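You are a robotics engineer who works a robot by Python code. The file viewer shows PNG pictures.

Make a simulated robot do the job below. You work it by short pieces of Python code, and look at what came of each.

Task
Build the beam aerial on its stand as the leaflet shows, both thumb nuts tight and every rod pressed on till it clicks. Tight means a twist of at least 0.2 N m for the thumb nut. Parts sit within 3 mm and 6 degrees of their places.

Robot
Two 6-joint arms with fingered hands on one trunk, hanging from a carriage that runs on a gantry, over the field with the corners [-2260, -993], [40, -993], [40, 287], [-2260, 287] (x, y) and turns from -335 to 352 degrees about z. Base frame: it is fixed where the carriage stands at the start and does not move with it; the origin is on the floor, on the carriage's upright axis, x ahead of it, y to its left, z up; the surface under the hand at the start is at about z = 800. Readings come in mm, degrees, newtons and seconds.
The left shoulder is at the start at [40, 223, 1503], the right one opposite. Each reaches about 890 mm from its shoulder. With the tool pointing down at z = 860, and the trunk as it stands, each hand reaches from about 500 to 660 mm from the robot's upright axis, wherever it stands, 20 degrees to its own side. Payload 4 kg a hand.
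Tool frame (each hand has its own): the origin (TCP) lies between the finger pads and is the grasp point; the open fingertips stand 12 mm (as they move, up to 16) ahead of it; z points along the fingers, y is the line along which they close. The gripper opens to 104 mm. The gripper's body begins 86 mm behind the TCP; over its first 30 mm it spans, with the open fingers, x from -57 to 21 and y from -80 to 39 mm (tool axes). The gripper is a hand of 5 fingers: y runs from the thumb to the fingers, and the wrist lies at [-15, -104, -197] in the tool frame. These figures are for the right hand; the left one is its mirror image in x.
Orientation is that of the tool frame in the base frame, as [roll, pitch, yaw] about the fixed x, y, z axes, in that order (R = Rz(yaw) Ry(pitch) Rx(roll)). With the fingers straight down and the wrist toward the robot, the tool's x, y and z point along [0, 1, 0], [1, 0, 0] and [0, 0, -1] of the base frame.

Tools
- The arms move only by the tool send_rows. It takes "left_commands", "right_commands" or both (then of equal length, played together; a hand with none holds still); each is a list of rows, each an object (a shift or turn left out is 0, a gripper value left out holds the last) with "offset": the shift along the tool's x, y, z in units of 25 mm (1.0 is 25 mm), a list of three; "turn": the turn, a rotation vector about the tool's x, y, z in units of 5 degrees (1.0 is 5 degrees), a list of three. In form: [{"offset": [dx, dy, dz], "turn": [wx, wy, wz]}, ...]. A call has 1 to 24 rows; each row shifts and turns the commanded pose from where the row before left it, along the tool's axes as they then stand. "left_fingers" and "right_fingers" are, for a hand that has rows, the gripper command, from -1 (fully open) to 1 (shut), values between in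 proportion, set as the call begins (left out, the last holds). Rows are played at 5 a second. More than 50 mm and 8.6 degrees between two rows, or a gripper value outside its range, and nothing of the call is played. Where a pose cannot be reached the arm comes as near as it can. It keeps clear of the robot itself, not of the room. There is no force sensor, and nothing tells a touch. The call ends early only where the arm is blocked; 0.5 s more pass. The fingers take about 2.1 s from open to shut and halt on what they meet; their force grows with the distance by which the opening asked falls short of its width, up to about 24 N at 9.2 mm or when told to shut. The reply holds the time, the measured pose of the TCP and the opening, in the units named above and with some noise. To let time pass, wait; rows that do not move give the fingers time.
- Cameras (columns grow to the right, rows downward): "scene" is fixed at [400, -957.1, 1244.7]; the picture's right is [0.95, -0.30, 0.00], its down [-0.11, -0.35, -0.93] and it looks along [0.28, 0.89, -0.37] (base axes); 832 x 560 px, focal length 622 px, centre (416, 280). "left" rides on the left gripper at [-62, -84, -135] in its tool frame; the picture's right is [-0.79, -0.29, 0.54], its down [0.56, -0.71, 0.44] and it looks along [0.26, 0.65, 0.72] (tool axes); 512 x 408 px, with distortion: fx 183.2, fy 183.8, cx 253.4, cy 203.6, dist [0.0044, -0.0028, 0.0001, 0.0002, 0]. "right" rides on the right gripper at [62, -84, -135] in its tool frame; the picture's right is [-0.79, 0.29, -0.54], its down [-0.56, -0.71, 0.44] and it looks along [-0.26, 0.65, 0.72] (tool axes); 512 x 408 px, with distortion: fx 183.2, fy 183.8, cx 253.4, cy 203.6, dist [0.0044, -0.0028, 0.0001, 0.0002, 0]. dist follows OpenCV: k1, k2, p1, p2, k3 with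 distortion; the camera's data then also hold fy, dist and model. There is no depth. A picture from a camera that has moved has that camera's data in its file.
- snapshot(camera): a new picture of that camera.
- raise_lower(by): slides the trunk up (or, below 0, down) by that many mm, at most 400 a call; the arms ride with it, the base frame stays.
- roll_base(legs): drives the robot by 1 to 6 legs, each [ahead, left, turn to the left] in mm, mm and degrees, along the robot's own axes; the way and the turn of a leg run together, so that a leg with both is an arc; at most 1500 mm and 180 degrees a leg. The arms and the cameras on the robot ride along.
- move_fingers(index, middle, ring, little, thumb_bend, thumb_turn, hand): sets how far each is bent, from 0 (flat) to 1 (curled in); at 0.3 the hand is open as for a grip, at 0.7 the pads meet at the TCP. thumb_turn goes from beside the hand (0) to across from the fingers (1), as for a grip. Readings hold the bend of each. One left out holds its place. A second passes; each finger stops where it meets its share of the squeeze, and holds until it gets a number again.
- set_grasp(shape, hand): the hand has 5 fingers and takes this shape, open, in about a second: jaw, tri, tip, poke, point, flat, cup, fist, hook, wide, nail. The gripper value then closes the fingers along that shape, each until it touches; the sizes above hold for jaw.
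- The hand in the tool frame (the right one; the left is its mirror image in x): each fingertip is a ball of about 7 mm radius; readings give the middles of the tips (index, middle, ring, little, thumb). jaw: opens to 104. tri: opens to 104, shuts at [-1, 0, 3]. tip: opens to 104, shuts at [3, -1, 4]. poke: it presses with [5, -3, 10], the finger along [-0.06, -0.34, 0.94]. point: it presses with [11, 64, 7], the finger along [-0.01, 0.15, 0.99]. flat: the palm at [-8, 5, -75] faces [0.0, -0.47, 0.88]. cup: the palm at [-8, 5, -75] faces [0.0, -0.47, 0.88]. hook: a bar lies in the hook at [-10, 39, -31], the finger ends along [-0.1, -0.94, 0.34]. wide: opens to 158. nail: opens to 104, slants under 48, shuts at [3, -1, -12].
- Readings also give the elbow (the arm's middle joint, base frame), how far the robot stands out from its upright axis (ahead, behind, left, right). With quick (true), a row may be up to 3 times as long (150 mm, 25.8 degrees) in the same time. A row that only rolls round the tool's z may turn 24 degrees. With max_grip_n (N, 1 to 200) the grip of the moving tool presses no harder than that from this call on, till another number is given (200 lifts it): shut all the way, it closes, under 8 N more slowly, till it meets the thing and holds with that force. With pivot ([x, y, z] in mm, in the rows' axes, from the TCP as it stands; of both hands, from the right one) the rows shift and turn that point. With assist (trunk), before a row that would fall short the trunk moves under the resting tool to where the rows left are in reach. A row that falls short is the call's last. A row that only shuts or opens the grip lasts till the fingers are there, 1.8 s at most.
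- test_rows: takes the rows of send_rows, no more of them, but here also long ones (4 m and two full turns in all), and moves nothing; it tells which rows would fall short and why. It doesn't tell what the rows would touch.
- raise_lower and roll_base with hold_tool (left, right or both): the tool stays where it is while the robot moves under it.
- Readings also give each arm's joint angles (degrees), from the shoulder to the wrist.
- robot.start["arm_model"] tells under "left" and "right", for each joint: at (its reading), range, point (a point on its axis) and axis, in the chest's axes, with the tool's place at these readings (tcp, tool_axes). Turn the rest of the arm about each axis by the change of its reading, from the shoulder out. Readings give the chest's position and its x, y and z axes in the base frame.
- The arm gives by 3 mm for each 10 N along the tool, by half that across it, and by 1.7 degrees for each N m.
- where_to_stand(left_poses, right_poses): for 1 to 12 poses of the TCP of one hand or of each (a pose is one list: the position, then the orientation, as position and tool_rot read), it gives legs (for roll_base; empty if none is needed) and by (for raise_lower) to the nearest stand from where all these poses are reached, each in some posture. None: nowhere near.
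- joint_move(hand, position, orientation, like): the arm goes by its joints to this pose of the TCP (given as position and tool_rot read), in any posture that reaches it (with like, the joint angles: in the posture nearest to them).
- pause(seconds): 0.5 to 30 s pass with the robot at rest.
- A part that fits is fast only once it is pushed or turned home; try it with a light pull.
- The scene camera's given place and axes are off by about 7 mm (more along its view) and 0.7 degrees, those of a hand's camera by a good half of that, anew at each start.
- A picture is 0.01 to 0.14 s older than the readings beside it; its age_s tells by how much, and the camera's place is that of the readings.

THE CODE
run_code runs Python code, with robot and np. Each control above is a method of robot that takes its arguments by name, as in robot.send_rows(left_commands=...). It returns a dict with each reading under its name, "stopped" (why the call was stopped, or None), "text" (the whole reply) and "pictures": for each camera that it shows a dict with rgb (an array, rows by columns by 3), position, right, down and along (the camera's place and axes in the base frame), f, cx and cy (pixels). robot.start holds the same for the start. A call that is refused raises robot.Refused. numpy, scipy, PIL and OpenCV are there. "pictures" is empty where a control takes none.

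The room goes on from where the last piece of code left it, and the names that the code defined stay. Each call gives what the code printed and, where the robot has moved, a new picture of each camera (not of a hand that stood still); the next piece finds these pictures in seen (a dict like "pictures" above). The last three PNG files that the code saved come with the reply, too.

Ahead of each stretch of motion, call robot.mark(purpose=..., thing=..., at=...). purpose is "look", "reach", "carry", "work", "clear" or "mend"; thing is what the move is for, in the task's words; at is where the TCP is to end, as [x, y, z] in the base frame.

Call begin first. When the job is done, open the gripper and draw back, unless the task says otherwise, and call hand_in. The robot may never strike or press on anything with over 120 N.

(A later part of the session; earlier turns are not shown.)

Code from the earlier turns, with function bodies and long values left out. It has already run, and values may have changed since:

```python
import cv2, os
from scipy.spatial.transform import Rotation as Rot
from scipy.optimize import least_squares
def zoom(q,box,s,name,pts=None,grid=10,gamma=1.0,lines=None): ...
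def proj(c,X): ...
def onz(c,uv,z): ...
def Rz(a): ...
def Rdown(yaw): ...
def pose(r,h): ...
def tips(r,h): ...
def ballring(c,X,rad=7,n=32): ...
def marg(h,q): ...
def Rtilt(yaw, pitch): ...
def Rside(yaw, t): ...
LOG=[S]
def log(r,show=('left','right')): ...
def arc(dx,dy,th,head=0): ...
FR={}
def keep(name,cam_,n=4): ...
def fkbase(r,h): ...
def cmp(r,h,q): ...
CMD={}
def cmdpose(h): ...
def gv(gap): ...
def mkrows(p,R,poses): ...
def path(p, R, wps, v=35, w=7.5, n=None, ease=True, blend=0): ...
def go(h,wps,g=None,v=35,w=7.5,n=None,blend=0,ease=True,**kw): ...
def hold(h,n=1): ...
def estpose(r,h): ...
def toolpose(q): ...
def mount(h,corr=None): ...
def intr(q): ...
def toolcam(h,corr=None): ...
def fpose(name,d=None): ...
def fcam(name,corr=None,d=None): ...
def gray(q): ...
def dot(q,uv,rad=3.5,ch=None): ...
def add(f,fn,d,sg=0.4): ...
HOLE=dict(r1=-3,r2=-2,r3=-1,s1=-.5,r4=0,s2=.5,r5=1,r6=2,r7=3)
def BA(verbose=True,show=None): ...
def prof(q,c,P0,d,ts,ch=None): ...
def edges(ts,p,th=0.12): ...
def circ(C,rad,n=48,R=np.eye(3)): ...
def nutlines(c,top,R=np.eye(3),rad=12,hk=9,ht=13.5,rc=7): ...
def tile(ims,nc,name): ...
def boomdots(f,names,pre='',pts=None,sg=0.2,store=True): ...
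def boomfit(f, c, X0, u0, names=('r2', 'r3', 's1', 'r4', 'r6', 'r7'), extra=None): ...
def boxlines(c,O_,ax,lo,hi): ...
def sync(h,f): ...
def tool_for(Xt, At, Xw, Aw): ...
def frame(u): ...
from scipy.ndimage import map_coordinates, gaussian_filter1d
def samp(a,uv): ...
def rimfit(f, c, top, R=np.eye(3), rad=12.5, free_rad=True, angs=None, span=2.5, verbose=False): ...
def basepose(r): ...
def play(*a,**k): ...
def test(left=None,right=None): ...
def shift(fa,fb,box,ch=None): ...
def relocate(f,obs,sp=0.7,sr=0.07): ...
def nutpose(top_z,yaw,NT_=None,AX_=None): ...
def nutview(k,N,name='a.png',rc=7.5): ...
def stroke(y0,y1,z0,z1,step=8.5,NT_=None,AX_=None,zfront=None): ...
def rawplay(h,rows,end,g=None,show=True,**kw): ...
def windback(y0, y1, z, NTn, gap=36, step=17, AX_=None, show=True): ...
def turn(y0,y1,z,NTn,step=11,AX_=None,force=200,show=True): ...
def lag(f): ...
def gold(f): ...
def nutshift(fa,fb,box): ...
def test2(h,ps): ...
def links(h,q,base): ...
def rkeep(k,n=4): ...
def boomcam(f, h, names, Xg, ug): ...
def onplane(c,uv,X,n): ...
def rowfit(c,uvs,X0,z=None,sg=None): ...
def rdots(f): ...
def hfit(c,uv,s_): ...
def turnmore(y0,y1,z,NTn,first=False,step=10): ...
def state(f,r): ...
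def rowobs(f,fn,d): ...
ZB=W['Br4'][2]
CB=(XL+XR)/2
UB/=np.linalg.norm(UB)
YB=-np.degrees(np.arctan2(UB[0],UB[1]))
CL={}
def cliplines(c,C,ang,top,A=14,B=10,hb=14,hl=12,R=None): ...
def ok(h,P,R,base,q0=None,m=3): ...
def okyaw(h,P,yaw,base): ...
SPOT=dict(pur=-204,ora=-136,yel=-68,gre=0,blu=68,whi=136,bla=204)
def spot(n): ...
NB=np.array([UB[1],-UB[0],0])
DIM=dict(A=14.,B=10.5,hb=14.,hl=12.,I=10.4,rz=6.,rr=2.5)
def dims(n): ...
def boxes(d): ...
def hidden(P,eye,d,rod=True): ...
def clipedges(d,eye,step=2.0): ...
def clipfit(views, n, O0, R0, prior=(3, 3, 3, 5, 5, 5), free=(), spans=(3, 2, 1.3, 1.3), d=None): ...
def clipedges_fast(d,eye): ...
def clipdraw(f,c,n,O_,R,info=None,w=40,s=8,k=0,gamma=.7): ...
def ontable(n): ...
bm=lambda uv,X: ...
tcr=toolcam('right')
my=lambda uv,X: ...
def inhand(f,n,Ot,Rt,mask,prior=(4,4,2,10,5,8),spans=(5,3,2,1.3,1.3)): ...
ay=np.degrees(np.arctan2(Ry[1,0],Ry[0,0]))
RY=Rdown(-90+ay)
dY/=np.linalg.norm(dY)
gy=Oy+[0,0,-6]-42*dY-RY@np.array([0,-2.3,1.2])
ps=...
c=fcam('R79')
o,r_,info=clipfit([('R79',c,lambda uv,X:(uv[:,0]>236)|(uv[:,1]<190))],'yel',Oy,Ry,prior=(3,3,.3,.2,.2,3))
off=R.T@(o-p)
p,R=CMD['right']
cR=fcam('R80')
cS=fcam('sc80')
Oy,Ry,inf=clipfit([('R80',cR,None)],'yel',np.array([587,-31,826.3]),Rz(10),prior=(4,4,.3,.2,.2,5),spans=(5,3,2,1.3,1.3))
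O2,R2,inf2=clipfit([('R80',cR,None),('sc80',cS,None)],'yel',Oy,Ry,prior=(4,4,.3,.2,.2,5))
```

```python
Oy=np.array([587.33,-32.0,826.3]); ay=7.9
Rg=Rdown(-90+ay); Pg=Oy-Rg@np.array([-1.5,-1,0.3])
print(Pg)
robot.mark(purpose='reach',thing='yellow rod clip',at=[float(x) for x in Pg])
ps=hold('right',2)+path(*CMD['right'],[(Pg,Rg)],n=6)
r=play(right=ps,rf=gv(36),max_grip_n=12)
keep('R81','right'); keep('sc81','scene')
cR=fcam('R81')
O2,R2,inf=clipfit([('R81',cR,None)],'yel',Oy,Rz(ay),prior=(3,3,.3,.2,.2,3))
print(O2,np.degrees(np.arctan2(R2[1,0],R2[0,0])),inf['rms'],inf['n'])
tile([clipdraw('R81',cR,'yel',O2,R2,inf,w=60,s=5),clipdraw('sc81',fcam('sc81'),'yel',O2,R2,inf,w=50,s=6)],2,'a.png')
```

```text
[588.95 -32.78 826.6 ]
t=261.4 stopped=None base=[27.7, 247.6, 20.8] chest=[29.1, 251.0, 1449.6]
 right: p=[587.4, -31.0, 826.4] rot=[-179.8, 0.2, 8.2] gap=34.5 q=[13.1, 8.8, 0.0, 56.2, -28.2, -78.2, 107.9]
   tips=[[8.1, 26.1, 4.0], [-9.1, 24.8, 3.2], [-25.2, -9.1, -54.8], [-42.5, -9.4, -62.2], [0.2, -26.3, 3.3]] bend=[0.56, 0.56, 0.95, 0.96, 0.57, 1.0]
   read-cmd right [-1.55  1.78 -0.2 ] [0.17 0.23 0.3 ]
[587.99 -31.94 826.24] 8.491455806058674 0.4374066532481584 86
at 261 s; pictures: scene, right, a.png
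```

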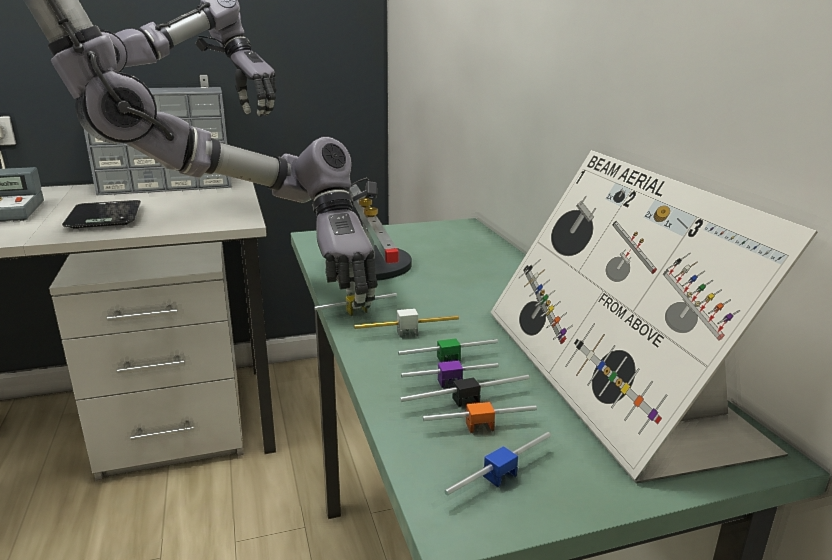

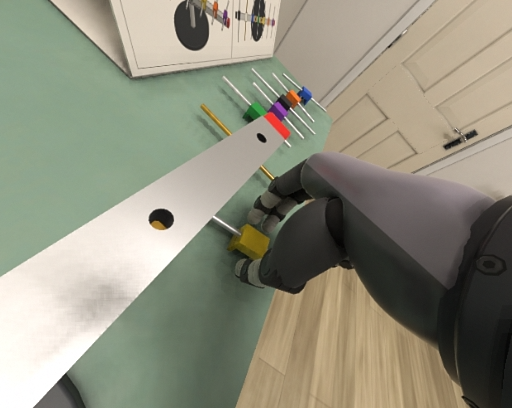

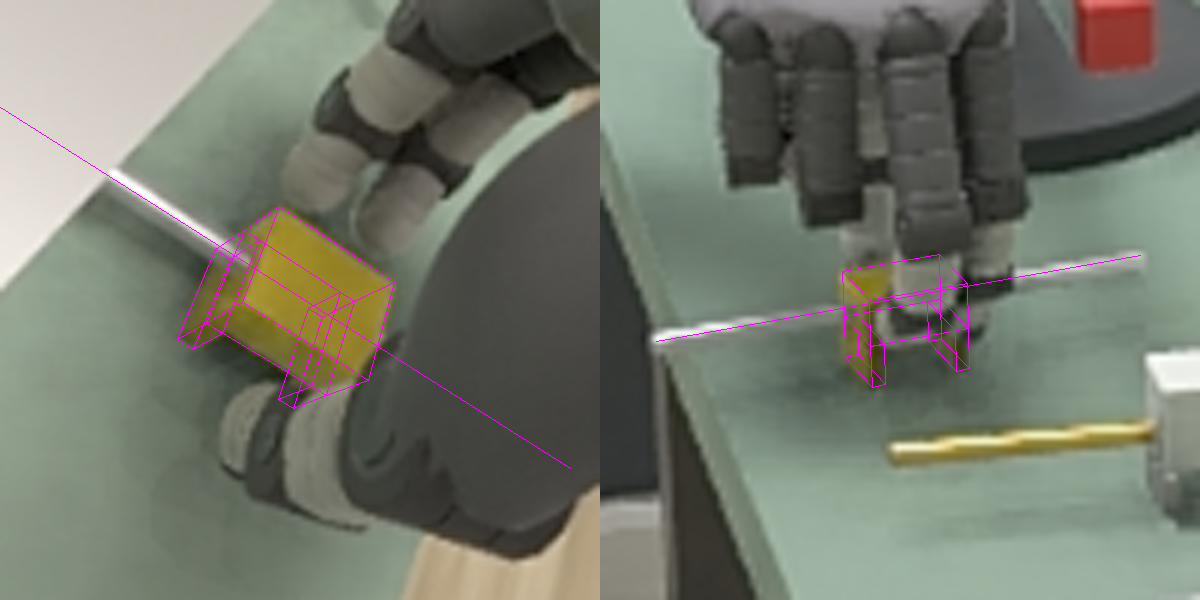

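```python
print(fpose('R81'))
r=play(right=hold('right',1),rf=1,max_grip_n=12)
keep('R82','right')
p,R=fpose('R82'); Ot=R.T@(O2-p); Rt=R.T@R2
print(Ot)
def thumbmask(uv,X):
    # thumb and palm cover the lower right of the block in the hand camera
    a=np.array([270.,243.]); b=np.array([261.,259.]); n=np.array([b[1]-a[1],-(b[0]-a[0])]); n/=np.linalg.norm(n)
    return ((uv-a)@n>-1.0)|((uv[:,1]>256.5)&(uv[:,0]>236))
o,r_,info=inhand('R82','yel',Ot,Rt,thumbmask,prior=(3,3,1,5,3,5))
tile([clipdraw('R82',tcr,'yel',o,r_,info,w=40,s=8),zoom(FR['R82'],(210,200,290,280),8,None,gamma=.6)],2,'a.png')
```

```text
(array([587.93, -31.72, 827.04]), array([[ 0.99,  0.14, -0.  ],
       [ 0.14, -0.99,  0.  ],
       [-0.  , -0.  , -1.  ]]))
t=262.9 stopped=None base=[27.7, 247.6, 20.8] chest=[29.1, 250.9, 1449.6]
 right: p=[587.1, -31.5, 826.2] rot=[-179.8, 0.2, 8.2] gap=16.0 q=[13.0, 8.9, 0.0, 56.2, -28.1, -78.1, 107.9]
   tips=[[6.4, 15.6, 4.5], [-9.5, 15.9, 4.1], [-25.8, -8.2, -59.9], [-42.1, -9.5, -65.6], [-0.6, -15.6, 2.7]] bend=[0.63, 0.63, 0.98, 0.99, 0.63, 1.0]
   read-cmd right [-1.85  1.28 -0.4 ] [0.17 0.23 0.3 ]
[ 0.49 -0.46  0.47]
R82 in hand [-0.32 -0.25  0.47] [ 8.38 -1.92 -2.89] rms 0.43 65
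at 263 s; pictures: scene, right, a.png
```

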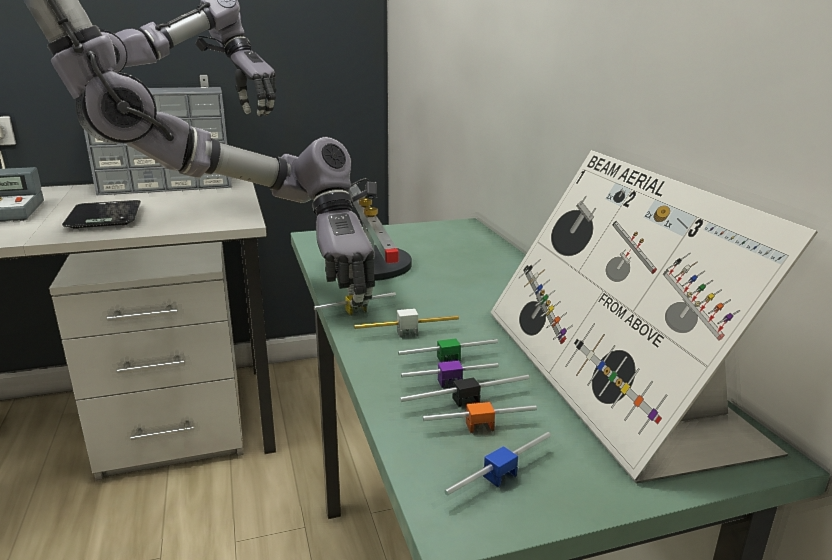

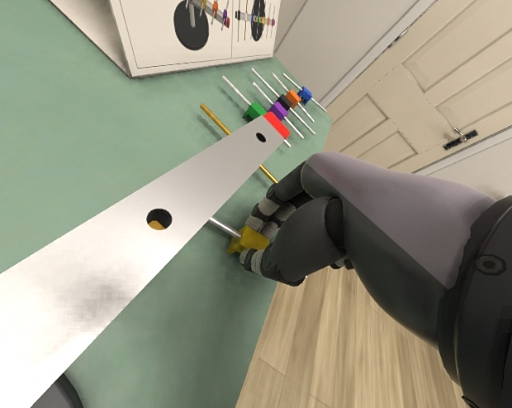

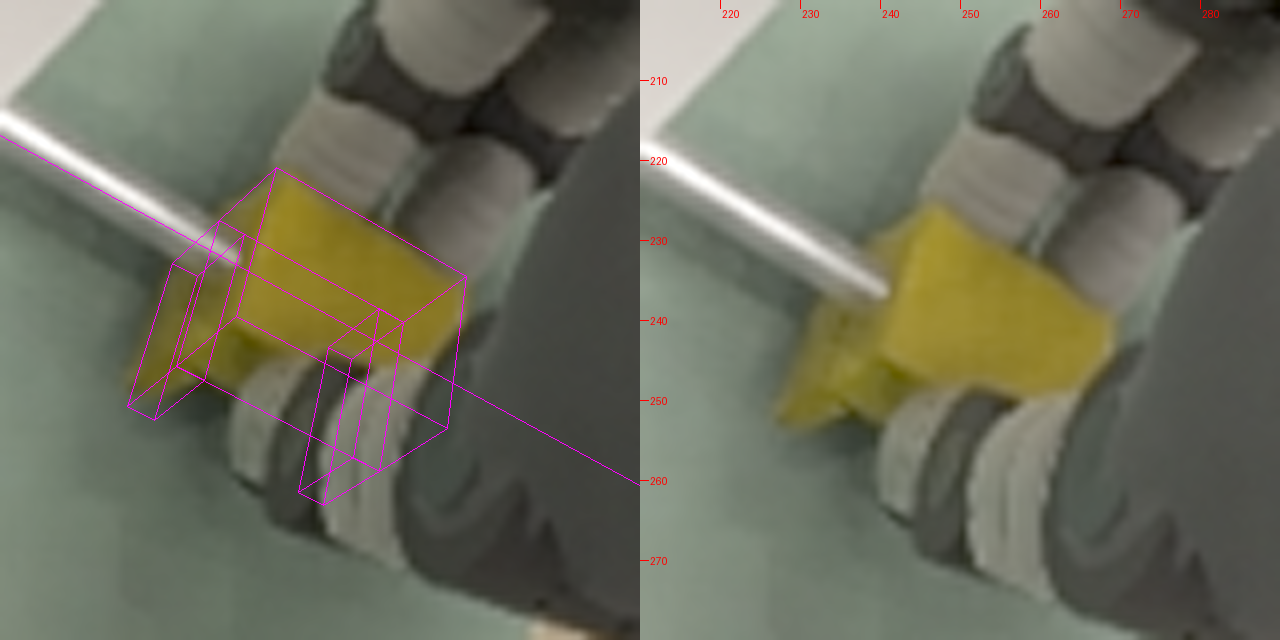

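```python
P0,R0=CMD['right']
P1=P0+[0,0,12]; P2=P0+[-44,4,22]
robot.mark(purpose='carry',thing='yellow rod clip',at=[float(x) for x in spot('yel')+[0,0,20]])
ps=path(P0,R0,[(P1,None)],n=2,ease=False)+path(P1,R0,[(P2,Rdown(-90+3))],n=3)
r=play(right=ps)
keep('R83','right'); keep('sc83','scene')
from matplotlib_free import * if False else None
```

```text
Traceback (most recent call last):
  File "code85", line 7
    from matplotlib_free import * if False else None
                                  ^^
SyntaxError: invalid syntax
at 263 s; pictures: none, as the robot has not moved
```

```python
P0,R0=CMD['right']
P1=P0+[0,0,12]; P2=P0+[-44,4,22]
robot.mark(purpose='carry',thing='yellow rod clip',at=[float(x) for x in spot('yel')+[0,0,20]])
ps=path(P0,R0,[(P1,None)],n=2,ease=False)+path(P1,R0,[(P2,Rdown(-90+3))],n=3)
r=play(right=ps)
keep('R83','right'); keep('sc83','scene')
tile([zoom(FR['R83'],(160,170,290,290),6,None,gamma=.6),zoom(FR['sc83'],(270,240,390,330),6,None,gamma=.6)],2,'a.png')
```

```text
t=264.3 stopped=None base=[27.7, 247.6, 20.8] chest=[29.1, 251.0, 1449.6]
 right: p=[544.3, -27.8, 848.8] rot=[-179.8, -0.2, 3.2] gap=16.5 q=[5.5, 7.8, 0.0, 70.7, -27.4, -87.6, 110.0]
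   tips=[[7.0, 15.0, 3.9], [-9.5, 15.9, 4.1], [-27.0, -4.9, -66.0], [-42.9, -7.2, -69.9], [-0.6, -15.6, 2.7]] bend=[0.64, 0.63, 1.0, 1.0, 0.63, 1.0]
   read-cmd right [-0.65  0.98  0.2 ] [ 0.21 -0.19  0.2 ]
at 264 s; pictures: scene, right, a.png
```

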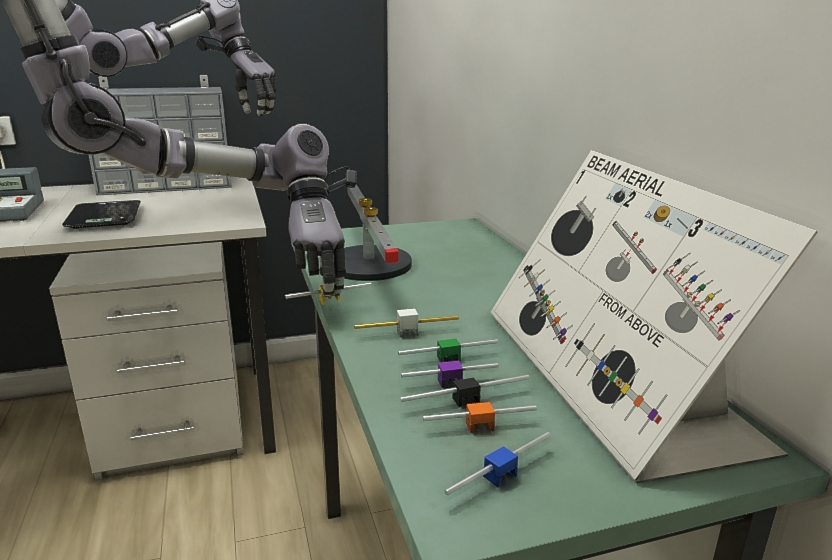

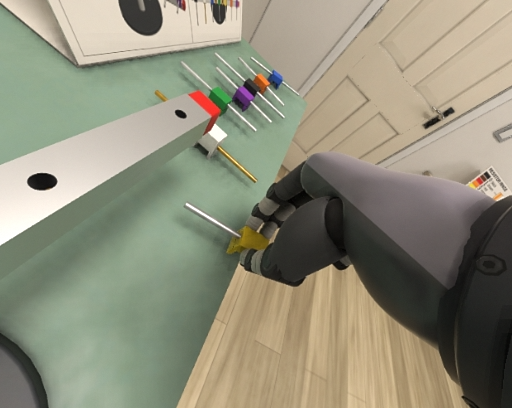

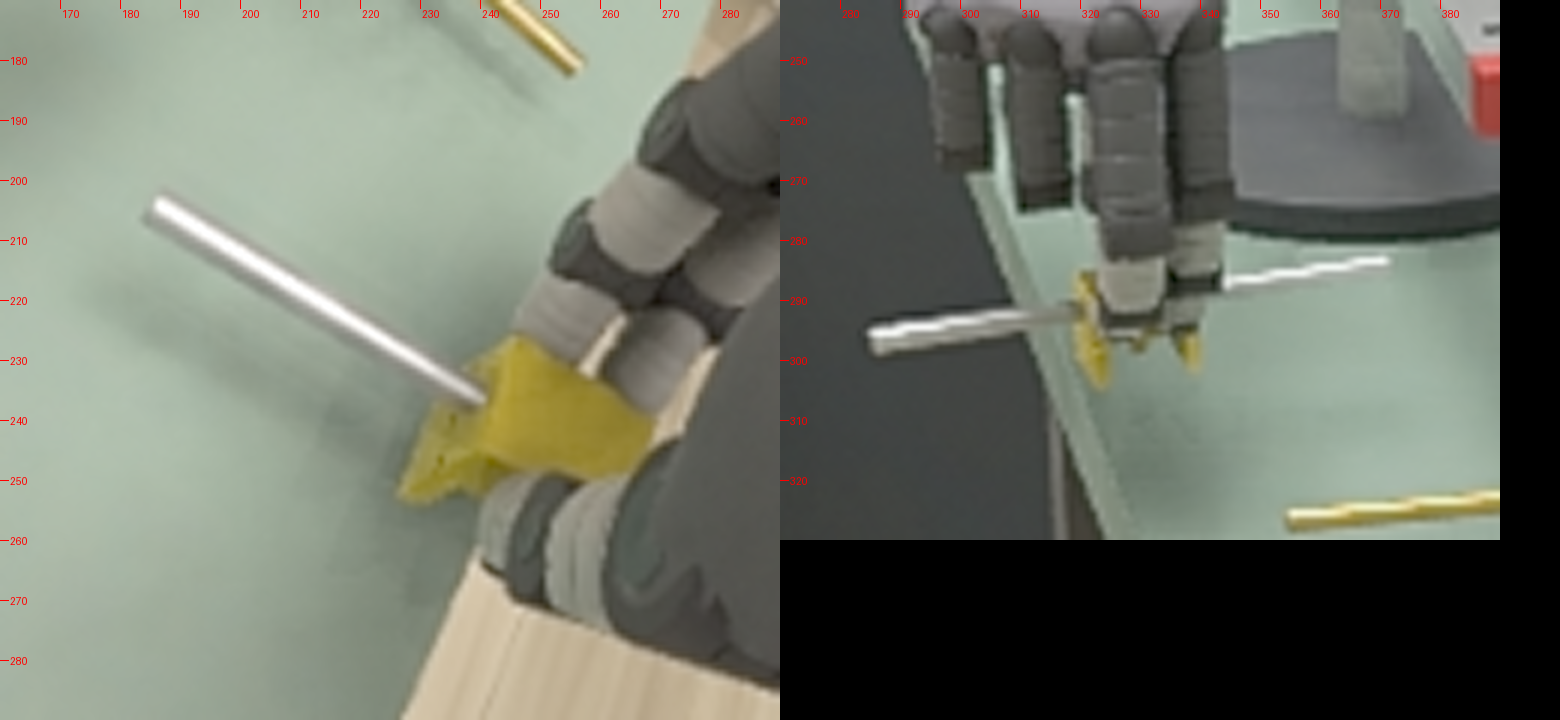

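```python
THUMB=np.array([(238.5,258),(239,252.5),(242.5,248.6),(248.7,246.8),(258.7,248.2),(263,247.6),(267.5,243.5),(271.5,241),(277,225),(300,195),(400,195),(400,330),(238.5,330)],np.float32)
def thumbmask(uv,X=None):
    return np.array([cv2.pointPolygonTest(THUMB,(float(u),float(v)),False)>=0 for u,v in uv])|((uv[:,0]>276))
keep('R83b','right',12)
o,r_,info=inhand('R83b','yel',Ot,Rt,thumbmask,prior=(3,3,2,10,5,5))
im=clipdraw('R83b',tcr,'yel',o,r_,info,w=70,s=7)
im2=zoom(FR['R83b'],(220,215,280,275),16,None,gamma=.6,pts=info['pts'][0])
tile([im,im2],2,'a.png')
```

```text
R83b in hand [-0.49 -1.27  1.4 ] [ 1.94 -0.29  1.21] rms 0.48 59
at 264 s; pictures: a.png
```

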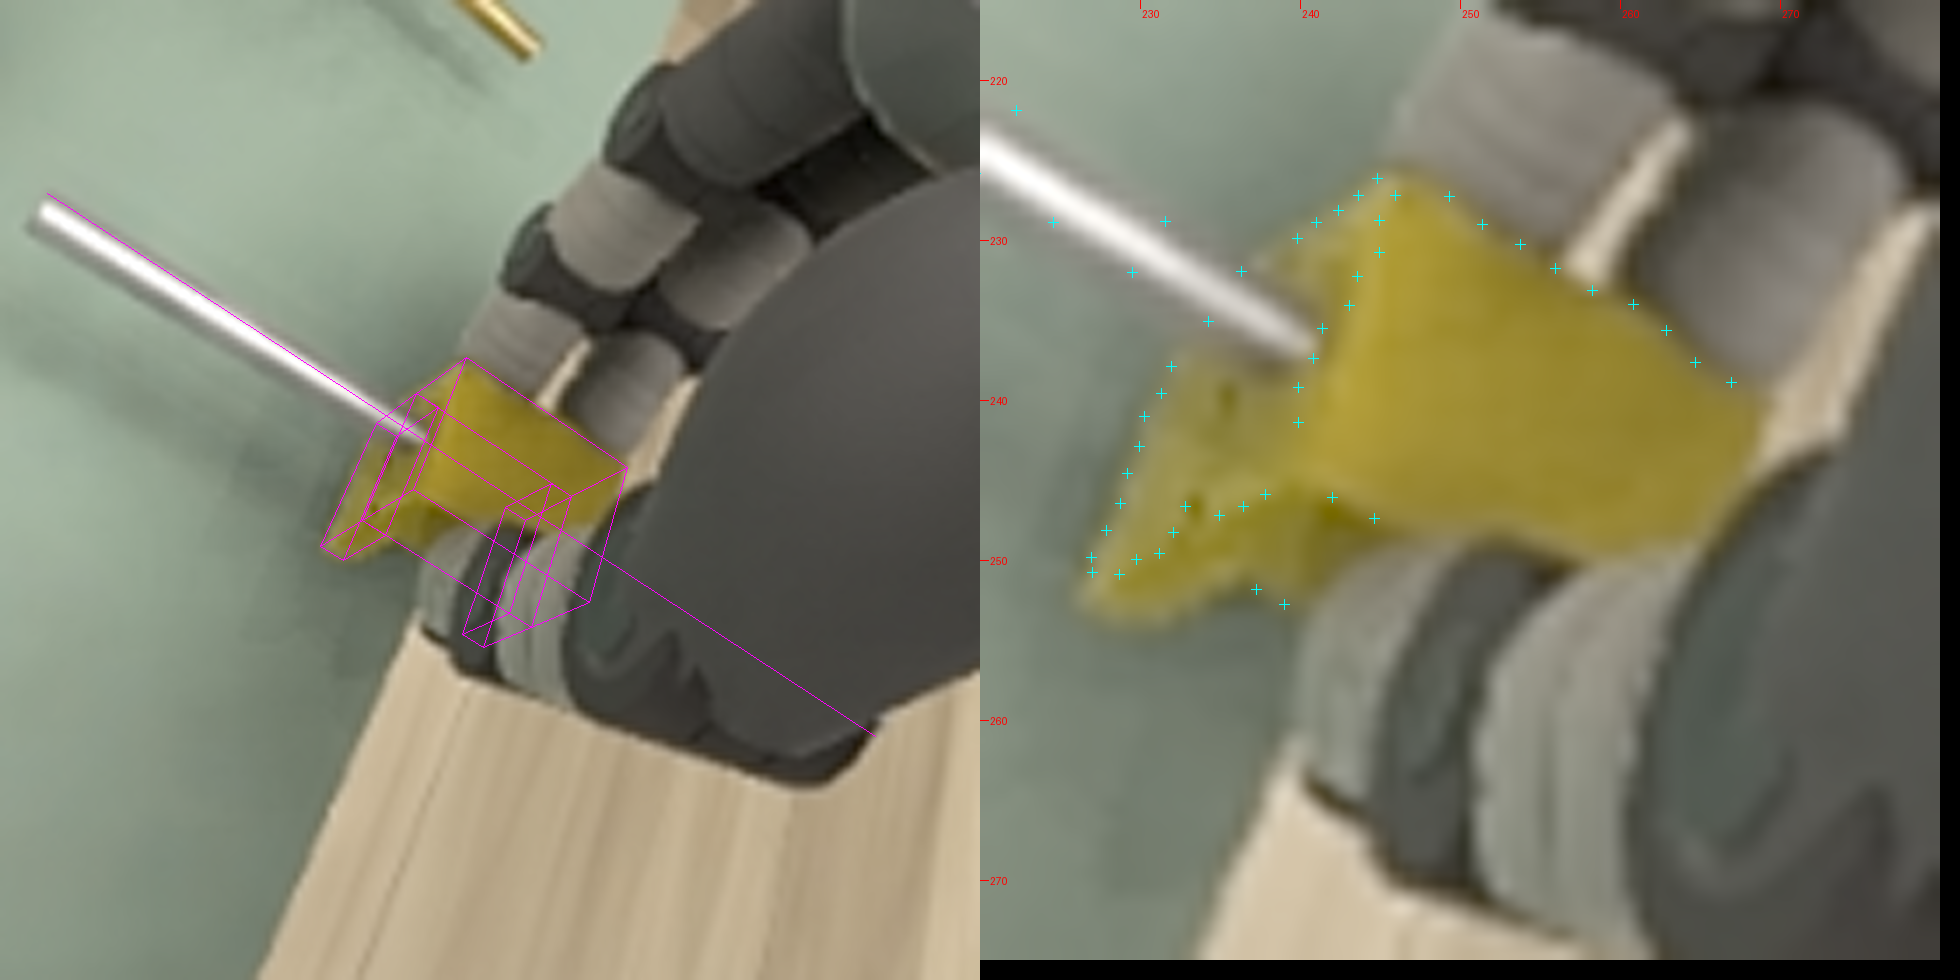

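```python
def ycc(a):
    Y=.299*a[...,0]+.587*a[...,1]+.114*a[...,2]
    return Y,(a[...,2]-Y)*.564,(a[...,0]-Y)*.713
def rodpts(f,c,O_,R,n,side=1,x0=24,step=6,half=7,show=False):
    d=dims(n); Y,Cb,Cr=ycc(FR[f]['f32']); out=[]
    for x in np.arange(x0,d['L']-6,step):
        X=O_+R@[side*x,0,-d['rz']]; uv=proj(c,X); t=proj(c,X+R[:,0])-uv; t/=np.linalg.norm(t); nr=np.array([-t[1],t[0]])
        for it in range(3):
            ts=np.arange(-half,half+.01,.25); q=uv+ts[:,None,None]*nr+np.arange(-2.5,2.6,.5)[None,:,None]*t
            pr=map_coordinates(Cr,[q[...,1]-.5,q[...,0]-.5],order=1,mode='nearest').mean(1)
            bg=np.interp(ts,[ts[2],ts[-3]],[pr[:5].mean(),pr[-5:].mean()]); w=np.clip(pr-bg,0,None); w=np.clip(w-.25*w.max(),0,None)
            if w.sum()<=0: break
            uv=uv+nr*(w*ts).sum()/w.sum()
        if w.max()>3 and abs(pr[:5].mean()-pr[-5:].mean())<3.5 and bg.mean()<-4: out.append((side*x,uv,nr))
    return out
def clipfit2(views,n,O0,R0,prior=(3,3,3,5,5,5),spans=(3,2,1.3,1.3),free=(),rodw=1.0,d=None):
    # views: (frame,cam,mask,sides of the rod to use); block edges + rod centre line
    d0=dict(dims(n) if d is None else d); v=np.zeros(6+len(free))
    def mk(v):
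        dd=dict(d0)
        for i,k_ in enumerate(free): dd[k_]=d0[k_]+v[6+i]
        return O0+R0@v[:3],R0@Rot.from_rotvec(np.radians(v[3:6])).as_matrix(),dd
    for span in spans:
        O_,R,dd=mk(v); M=[]; RP=[]
        for f,c,mask,sides in views:
            eye=R.T@(c['p']-O_); P,T,vis,K=clipedges(dd,eye); uv=proj(c,O_+P@R.T); t=proj(c,O_+(P+T*.1)@R.T)-uv; t/=np.linalg.norm(t,axis=1)[:,None]; nr=np.c_[-t[:,1],t[:,0]]
            a=FR[f]['f32']; vis=vis&(K==0)&(uv[:,0]>4)&(uv[:,1]>4)&(uv[:,0]<a.shape[1]-4)&(uv[:,1]<a.shape[0]-4)
            if mask is not None: vis&=~mask(uv,O_+P@R.T)
            idx=np.where(vis)[0]; ts=np.arange(-span-.5,span+.51,.1); q=uv[idx,None,:]+ts[None,:,None]*nr[idx,None,:]
            if len(idx):
                pr=np.stack([np.sqrt(np.clip(map_coordinates(a[...,k_],[q[...,1]-.5,q[...,0]-.5],order=1,mode='nearest'),0,None)) for k_ in range(3)],-1)
                g=np.linalg.norm(np.gradient(gaussian_filter1d(pr,4,axis=1),axis=1),axis=2)*np.exp(-.5*(ts/(1.3*span))**2)
                kk=g[:,5:-5].argmax(1)+5; st=g[np.arange(len(idx)),kk]; good=(kk>5)&(kk<len(ts)-6)&(st>0.03)
                M.append((c,eye,idx[good],uv[idx[good]]+ts[kk[good],None]*nr[idx[good]],nr[idx[good]],np.clip(st[good]/0.12,0.3,1)))
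            for s_ in sides:
                RP+=[(c,)+z for z in rodpts(f,c,O_,R,n,s_,half=7 if FR[f]['cam']!='scene' else 5)]
        def res(v):
            O_,R,dd=mk(v); r=[]
            for c,eye,idx,m,nr,w in M:
                P=clipedges_fast(dd,eye)[idx]; r.append(w*((proj(c,O_+P@R.T)-m)*nr).sum(1)/0.35)
            r.append(np.array([rodw*(proj(c,O_+R@[x,0,-dd['rz']])-uv)@nr/0.2 for c,x,uv,nr in RP]))
            return np.concatenate(r+[v[:6]/np.array(prior,float)*2,v[6:]/1.5])
        s=least_squares(res,v,loss='cauchy',f_scale=1.5); v=s.x
    O_,R,dd=mk(v); ne=sum(len(m[2]) for m in M)
    J=s.jac; sd=np.sqrt(np.diag(np.linalg.inv(J.T@J)))
    return O_,R,dict(v=v,d=dd,pts=[m[3] for m in M],rod=[z[2] for z in RP],rms=np.sqrt(np.mean(np.minimum(s.fun[:ne]**2,9)))*.35,rodres=s.fun[ne:ne+len(RP)]*.2/rodw,n=ne,sd=sd)
FLIP=np.diag([1.,-1,-1])
def angs(r_): return np.degrees(Rot.from_matrix(r_@FLIP if r_[0,0]>0 else r_@np.diag([-1.,1,-1])).as_rotvec())
for pr_ in [(3,3,2,10,5,5),(3,3,1,10,1,5),(1,2,.5,10,.5,5)]:
    o,r_,info=clipfit2([('R83b',tcr,thumbmask,(1,))],'yel',Ot,Rt,prior=pr_)
    print(o,angs(r_),info['rms'],info['n'],info['rodres'],info['sd'])
im=clipdraw('R83b',tcr,'yel',o,r_,info,w=70,s=7)
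im2=zoom(FR['R83b'],(180,195,280,265),10,None,gamma=.6,pts=list(info['pts'][0])+info['rod'])
tile([im,im2],2,'a.png')
print(np.array([l['right_fingertips'] for l in LOG[-2:]]))
```

```text
[-0.45 -1.18  0.98] [ 1.18  0.03 -1.16] 0.36651814582797265 43 [-0.05  0.01 -0.16 -0.07 -0.03  0.05  0.06] [0.34 0.5  0.81 0.97 0.52 0.38]
[-0.36 -1.42  0.67] [ 0.89  0.11 -1.17] 0.3626101549795519 42 [-0.06 -0.   -0.17 -0.07 -0.02  0.05  0.07] [0.22 0.35 0.5  1.18 0.36 0.3 ]
[-0.28 -1.52  0.51] [ 0.86  0.13 -1.18] 0.36867369288575175 42 [-0.07 -0.   -0.17 -0.07 -0.02  0.06  0.07] [0.14 0.23 0.25 1.12 0.23 0.24]
[[[  6.4  15.6   4.5]
  [ -9.5  15.9   4.1]
  [-25.8  -8.2 -59.9]
  [-42.1  -9.5 -65.6]
  [ -0.6 -15.6   2.7]]

 [[  7.   15.    3.9]
  [ -9.5  15.9   4.1]
  [-27.   -4.9 -66. ]
  [-42.9  -7.2 -69.9]
  [ -0.6 -15.6   2.7]]]
at 264 s; pictures: a.png
```

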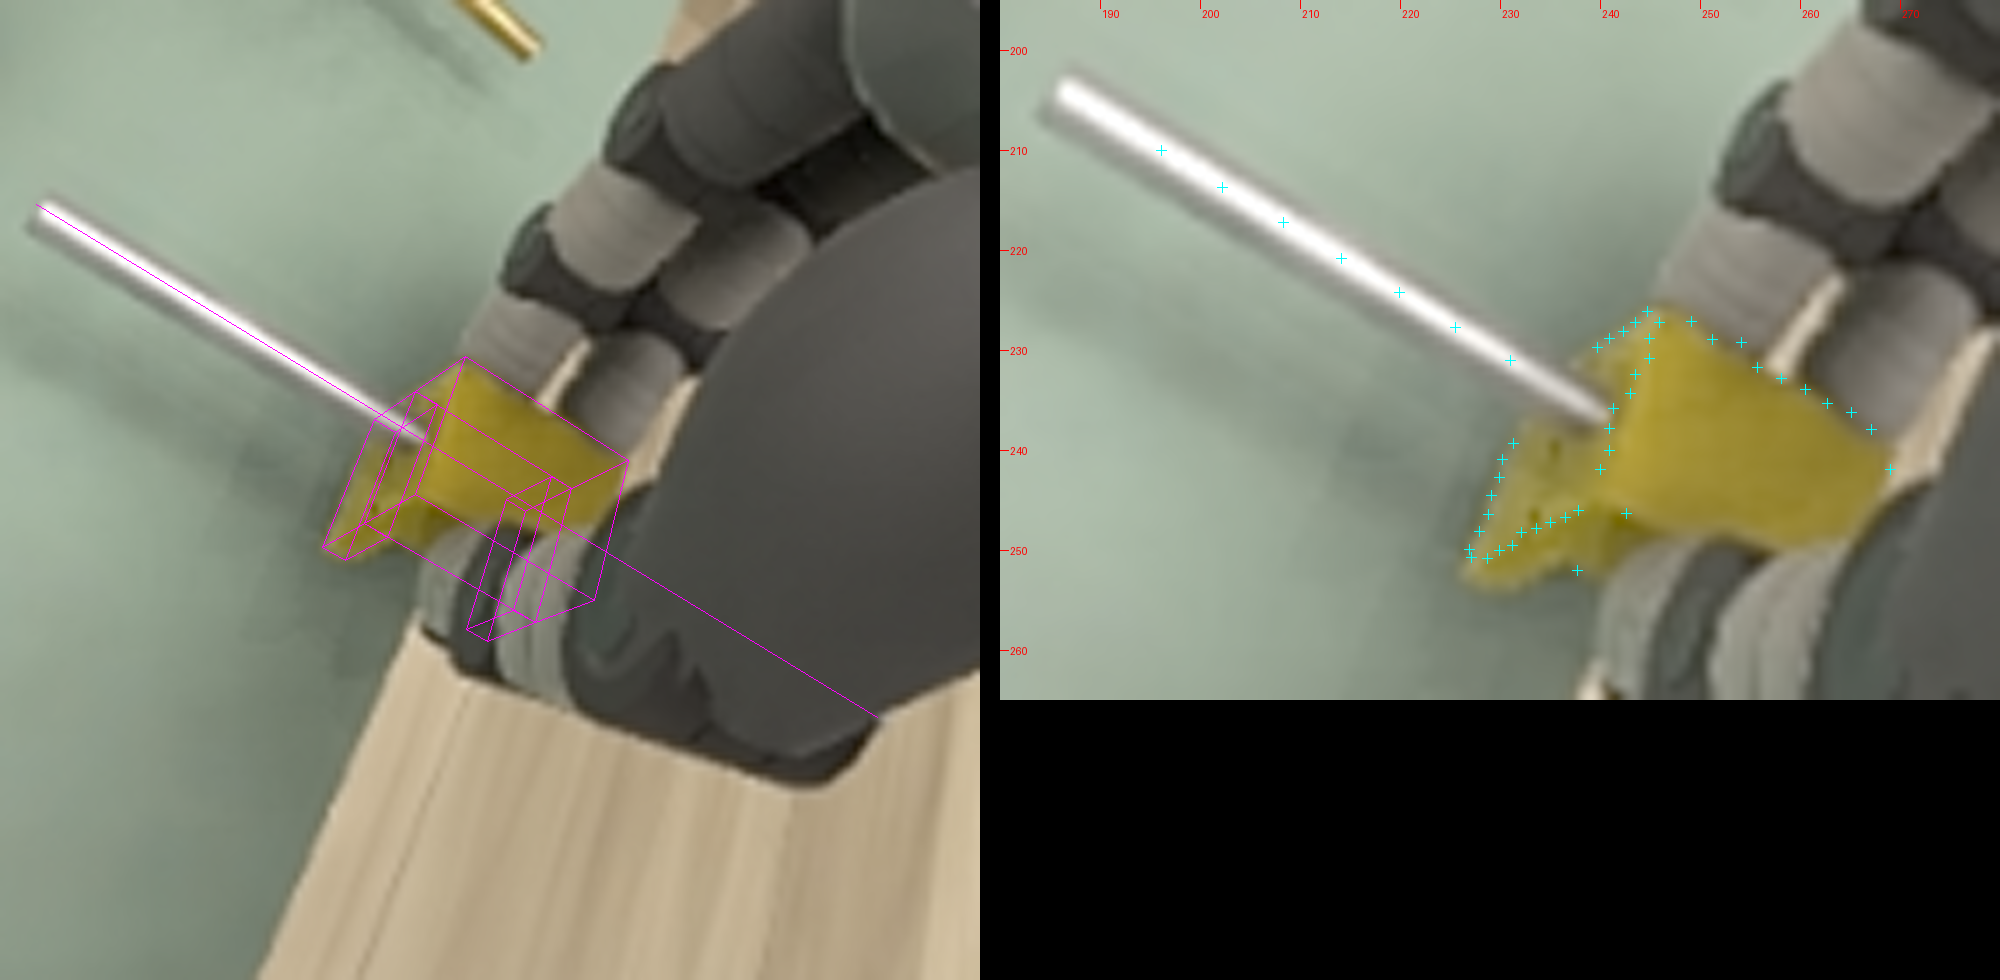

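```python
o,r_,info=clipfit2([('R83b',tcr,thumbmask,(1,))],'yel',Ot,Rt,prior=(3,3,1.3,10,1,5))
IH=(o,r_); print(o,angs(r_))
Ph,Rh=tool_for(o,r_,spot('yel')+[0,0,25.8+6],Rz(YB))
print(Ph,Rot.from_matrix(Rh).as_euler('xyz',degrees=True))
P0,R0=CMD['right']
wps=[(np.array([548,-12,925.]),None),(np.array([580,30,958.]),Rh),(Ph+[-8,-8,12],Rh),(Ph,Rh)]
ps=path(P0,R0,wps,v=32,blend=0.5)
print(len(ps),test(right=ps))
for p,R in ps: print(p)
r=play(right=ps)
keep('R84','right',10); keep('sc84','scene',10)
tile([zoom(FR['R84'],(160,170,310,320),6,None,gamma=.6),zoom(FR['sc84'],(320,160,440,280),7,None,gamma=.6)],2,'a.png')
```

```text
[-0.4  -1.36  0.81] [ 0.73  0.13 -1.18]
[652.12 106.32 942.94] [179.27   0.13  -5.  ]
9 every row is in reach
[545.65 -24.96 866.02]
[546.91 -18.   897.68]
[551.84  -7.24 927.3 ]
[567.91  14.13 945.53]
[586.82  37.17 957.28]
[608.96  60.86 956.62]
[631.16  84.5  955.56]
[647.28 101.46 949.81]
[652.12 106.32 942.94]
t=266.6 stopped=None base=[27.7, 247.6, 20.8] chest=[29.0, 251.0, 1449.6]
 right: p=[652.3, 105.5, 944.9] rot=[179.2, 0.4, -5.0] gap=16.5 q=[34.3, -2.3, 0.0, 47.1, -35.3, -99.4, 116.9]
   tips=[[7.0, 15.0, 3.9], [-9.5, 15.9, 4.1], [-27.0, -4.9, -66.0], [-42.9, -7.2, -69.9], [-0.6, -15.6, 2.7]] bend=[0.64, 0.63, 1.0, 1.0, 0.63, 1.0]
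   read-cmd right [ 0.18 -0.82  1.96] [-0.05  0.28  0.  ]
at 267 s; pictures: scene, right, a.png
```

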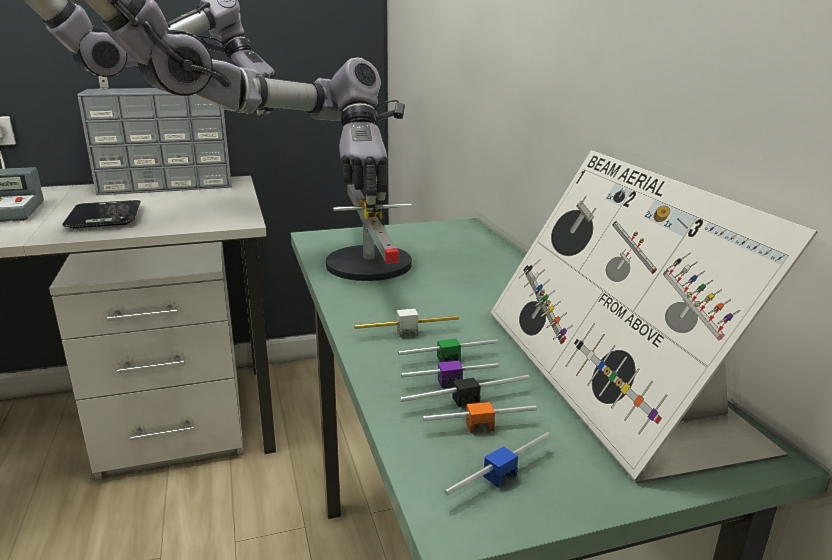

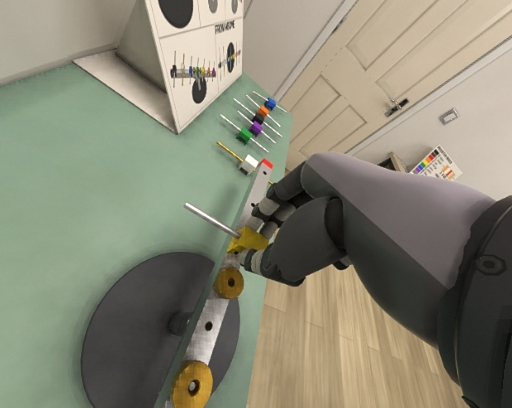

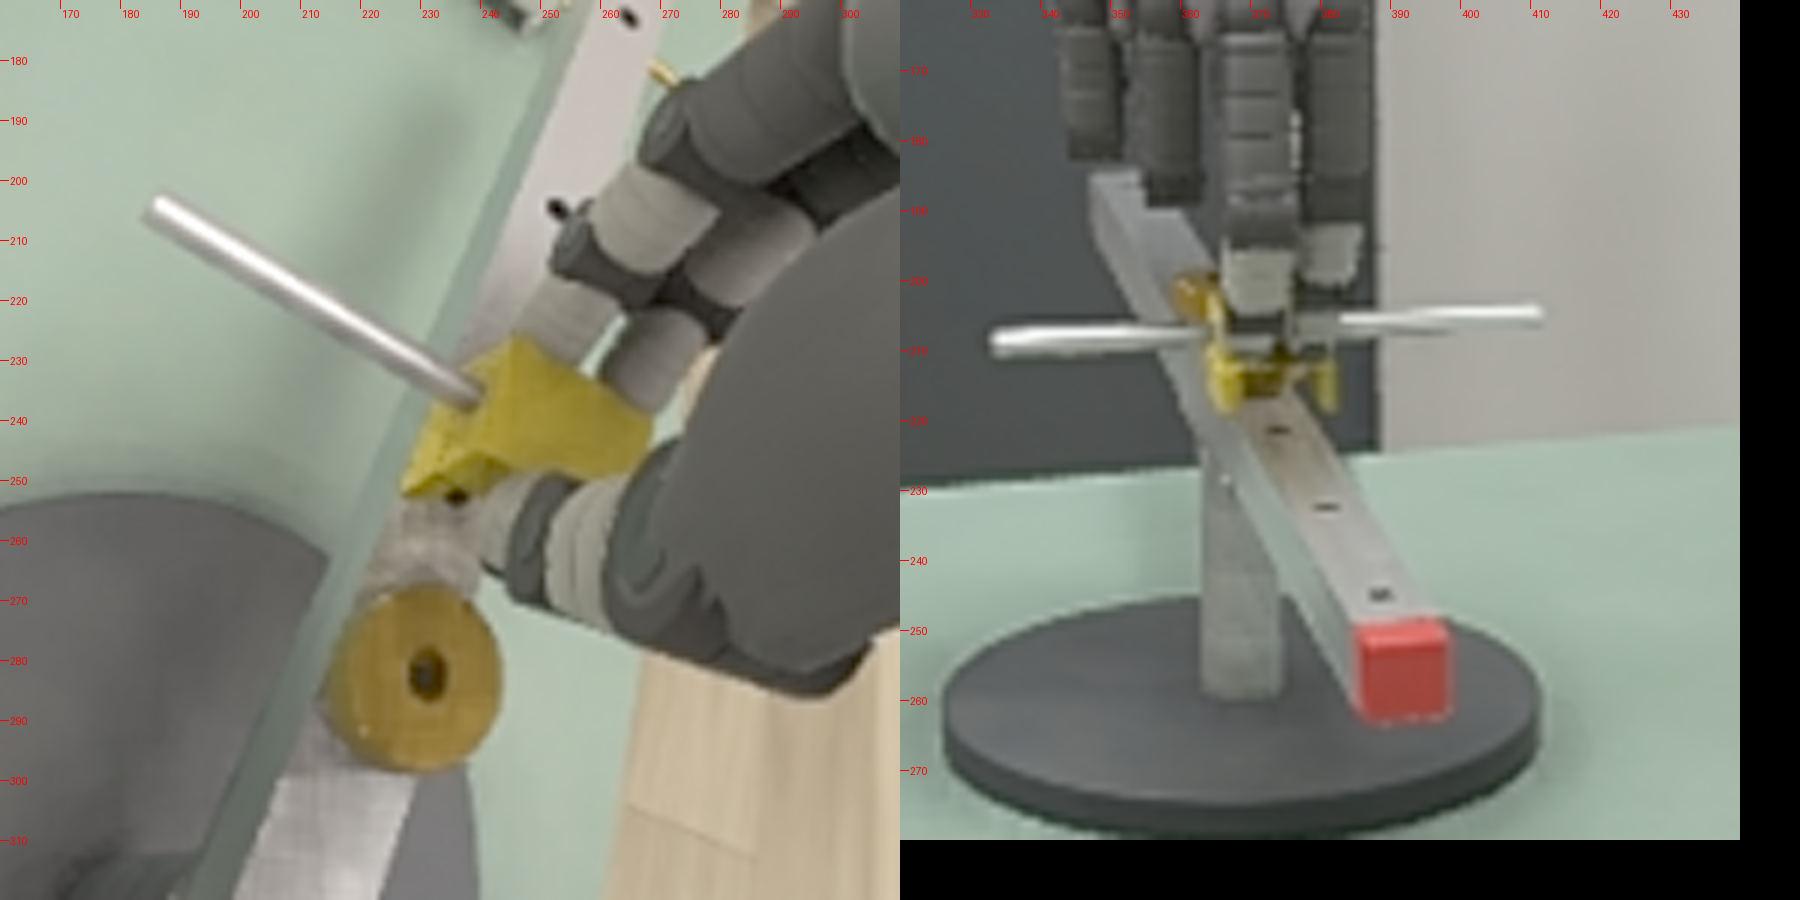

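```python
print(HOLE,SPOT)
c=fcam('R84'); p,R=fpose('R84'); print(p,p-CMD['right'][0])
pred={k:proj(c,CB+UB*68*HOLE[k]) for k in ['r1','r2','r3','r4']}
print(pred)
obs={k:dot(FR['R84'],pred[k],rad) for k,rad in [('r1',3),('r2',2.2),('r3',2.4),('r4',6)]}
print(obs)
for k in obs: print(k,onz(c,obs[k],ZB)-(CB+UB*68*HOLE[k]))
o2,r2,info=clipfit2([('R84',tcr,thumbmask,(1,))],'yel',o,r_,prior=(3,3,1.3,10,1,5)); print(o2,angs(r2))
O_=p+R@o2; R_=R@r2; d=O_-spot('yel'); print('top',d@NB,d@UB,d[2],np.degrees(Rot.from_matrix(Rz(-YB)@R_).as_rotvec()))
def boomlines(c,C=None,U=None):
    C=CB if C is None else C; U=UB if U is None else U; N=np.cross(U,[0,0,1.]); s=np.linspace(-236,236,30)[:,None]
    L=[proj(c,C+U*s+N*a+[0,0,z]) for a,z in[(-10,0),(10,0),(10,-20)]]
    th=np.linspace(0,2*np.pi,20)[:,None]
    for k in range(-3,4): L.append(proj(c,C+U*68*k+3*(np.cos(th)*U+np.sin(th)*N)))
    for k in (-34,34): L.append(proj(c,C+U*k+[0,0,13.7]+12.5*(np.cos(th)*U+np.sin(th)*N)))
    return [l for l in L if np.abs(l).max()<2000]
zoom(FR['R84'],(170,160,300,408),5,'a.png',gamma=.6,lines=boomlines(c),pts=list(obs.values()))
zoom(FR['R84'],(215,220,275,280),16,'b.png',gamma=.6,lines=boomlines(c),pts=list(obs.values()))
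```

```text
{'r1': -3, 'r2': -2, 'r3': -1, 's1': -0.5, 'r4': 0, 's2': 0.5, 'r5': 1, 'r6': 2, 'r7': 3} {'pur': -204, 'ora': -136, 'yel': -68, 'gre': 0, 'blu': 68, 'whi': 136, 'bla': 204}
[651.92 105.79 944.77] [-0.21 -0.53  1.83]
{'r1': array([265.71, 173.13]), 'r2': array([254.17, 205.12]), 'r3': array([237.34, 251.78]), 'r4': array([210.49, 326.29])}
{'r1': array([264.84, 173.04]), 'r2': array([253.21, 205.18]), 'r3': array([236.18, 252.81]), 'r4': array([208.63, 326.21])}
r1 [1.47 1.04 0.  ]
r2 [1.29 0.95 0.  ]
r3 [0.95 1.61 0.  ]
r4 [1.57 0.32 0.  ]
[-0.62 -1.4   1.1 ] [ 1.92  0.04 -1.08]
top -0.39589030715373313 -0.4978298030423511 33.34049334630117 [ 1.11  0.31 -0.14]
at 267 s; pictures: a.png, b.png
```

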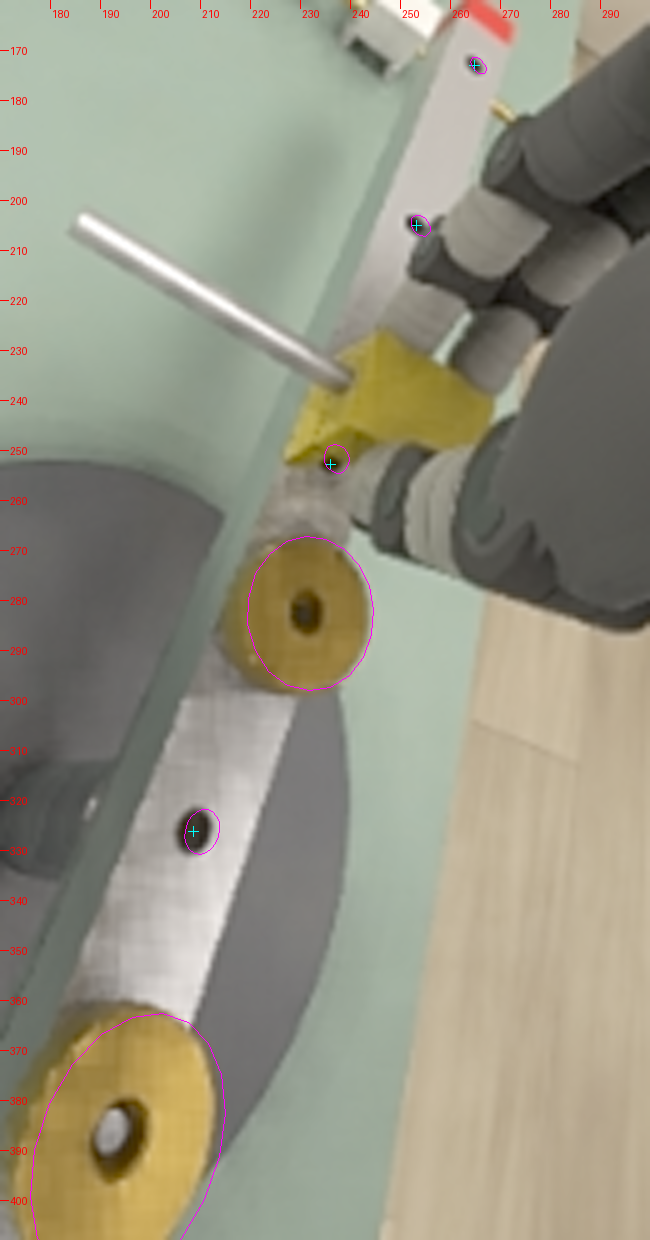

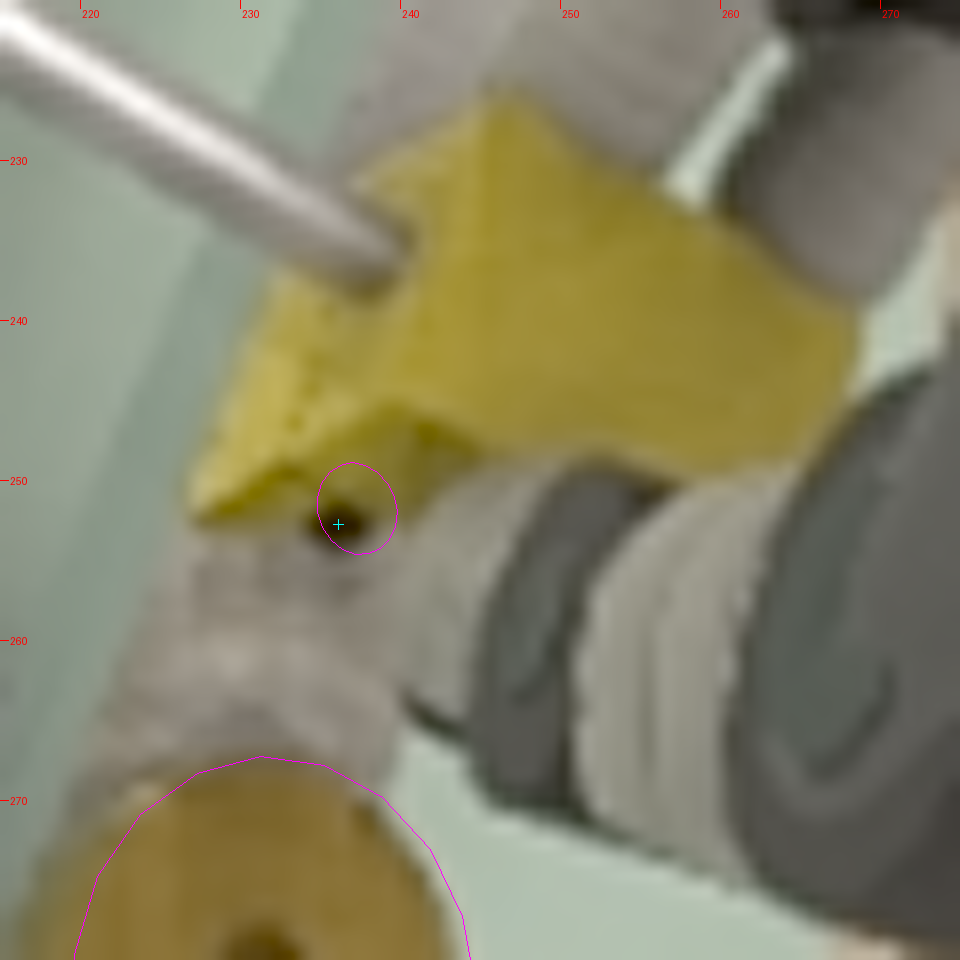

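```python
def rel(O_,R_,X,u_,n):
    u2=u_/np.linalg.norm(u_); N=np.cross(u2,[0,0,1.]); N/=np.linalg.norm(N); A=np.c_[N,u2,np.cross(N,u2)]
    S=X+u2*SPOT[n]; H=dims(n)['hb']+dims(n)['hl']
    if R_[:,0]@N<0: R_=R_@np.diag([-1.,-1,1])
    return dict(top=A.T@(O_-S),foot=A.T@(O_-R_[:,2]*H-S),ang=np.degrees(Rot.from_matrix(A.T@R_).as_rotvec()))
X,u_,fun=rowfit(c,{k:obs[k] for k in ['r1','r2','r4']},CB); print(X,np.degrees(np.arctan2(-u_[0],u_[1])),u_,fun)
print(rel(O_,R_,X,u_,'yel'))
cS=fcam('sc84')
predS={k:proj(cS,CB+UB*68*HOLE[k]) for k in ['r1','r2','r3']}
obsS={k:dot(FR['sc84'],predS[k],2.6) for k in predS}
for k in obsS: print(k,predS[k],obsS[k],onz(cS,obsS[k],ZB)-(CB+UB*68*HOLE[k]))
print('right per mm N',proj(cS,spot('yel')+NB)-proj(cS,spot('yel')),'U',proj(cS,spot('yel')+UB)-proj(cS,spot('yel')),'z',proj(cS,spot('yel')+[0,0,1])-proj(cS,spot('yel')))
d=dims('yel'); L=[proj(cS,np.array([O_+R_@[s_*d['L'],0,-d['rz']] for s_ in(-1,1)]))]
for lo,hi in boxes(d): L+=boxlines(cS,O_,list(R_.T),lo,hi)
L.append(proj(cS,np.array([O_+R_@[0,0,-13.6],O_+R_@[0,0,-22.4]])))
tile([zoom(FR['sc84'],(355,195,395,235),22,None,gamma=.7,lines=L+boomlines(cS)),zoom(FR['sc84'],(355,195,395,235),22,None,gamma=.7)],2,'a.png')
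zoom(FR['sc84'],(325,190,420,225),18,'b.png',gamma=.7,lines=L[:1])
```

```text
[657.71 175.85 909.8 ] -3.9018998959412423 [0.07 1.   0.  ] [ 0.39  0.44 -0.34 -0.8   0.08  0.21  0.2  -0.75]
{'top': array([-1.61, -0.88, 33.89]), 'foot': array([-1.75, -0.39,  8.1 ]), 'ang': array([ 1.09,  0.31, -0.06])}
r1 [388.17 245.11] [388.64 245.02] [0.84 0.24 0.  ]
r2 [380.62 232.53] [380.91 232.47] [0.56 0.17 0.  ]
r3 [373.89 221.31] [373.98 221.55] [-0.19 -1.56  0.  ]
right per mm N [ 0.54 -0.03] U [-0.09 -0.16] z [-0.01 -0.53]
at 267 s; pictures: a.png, b.png
```

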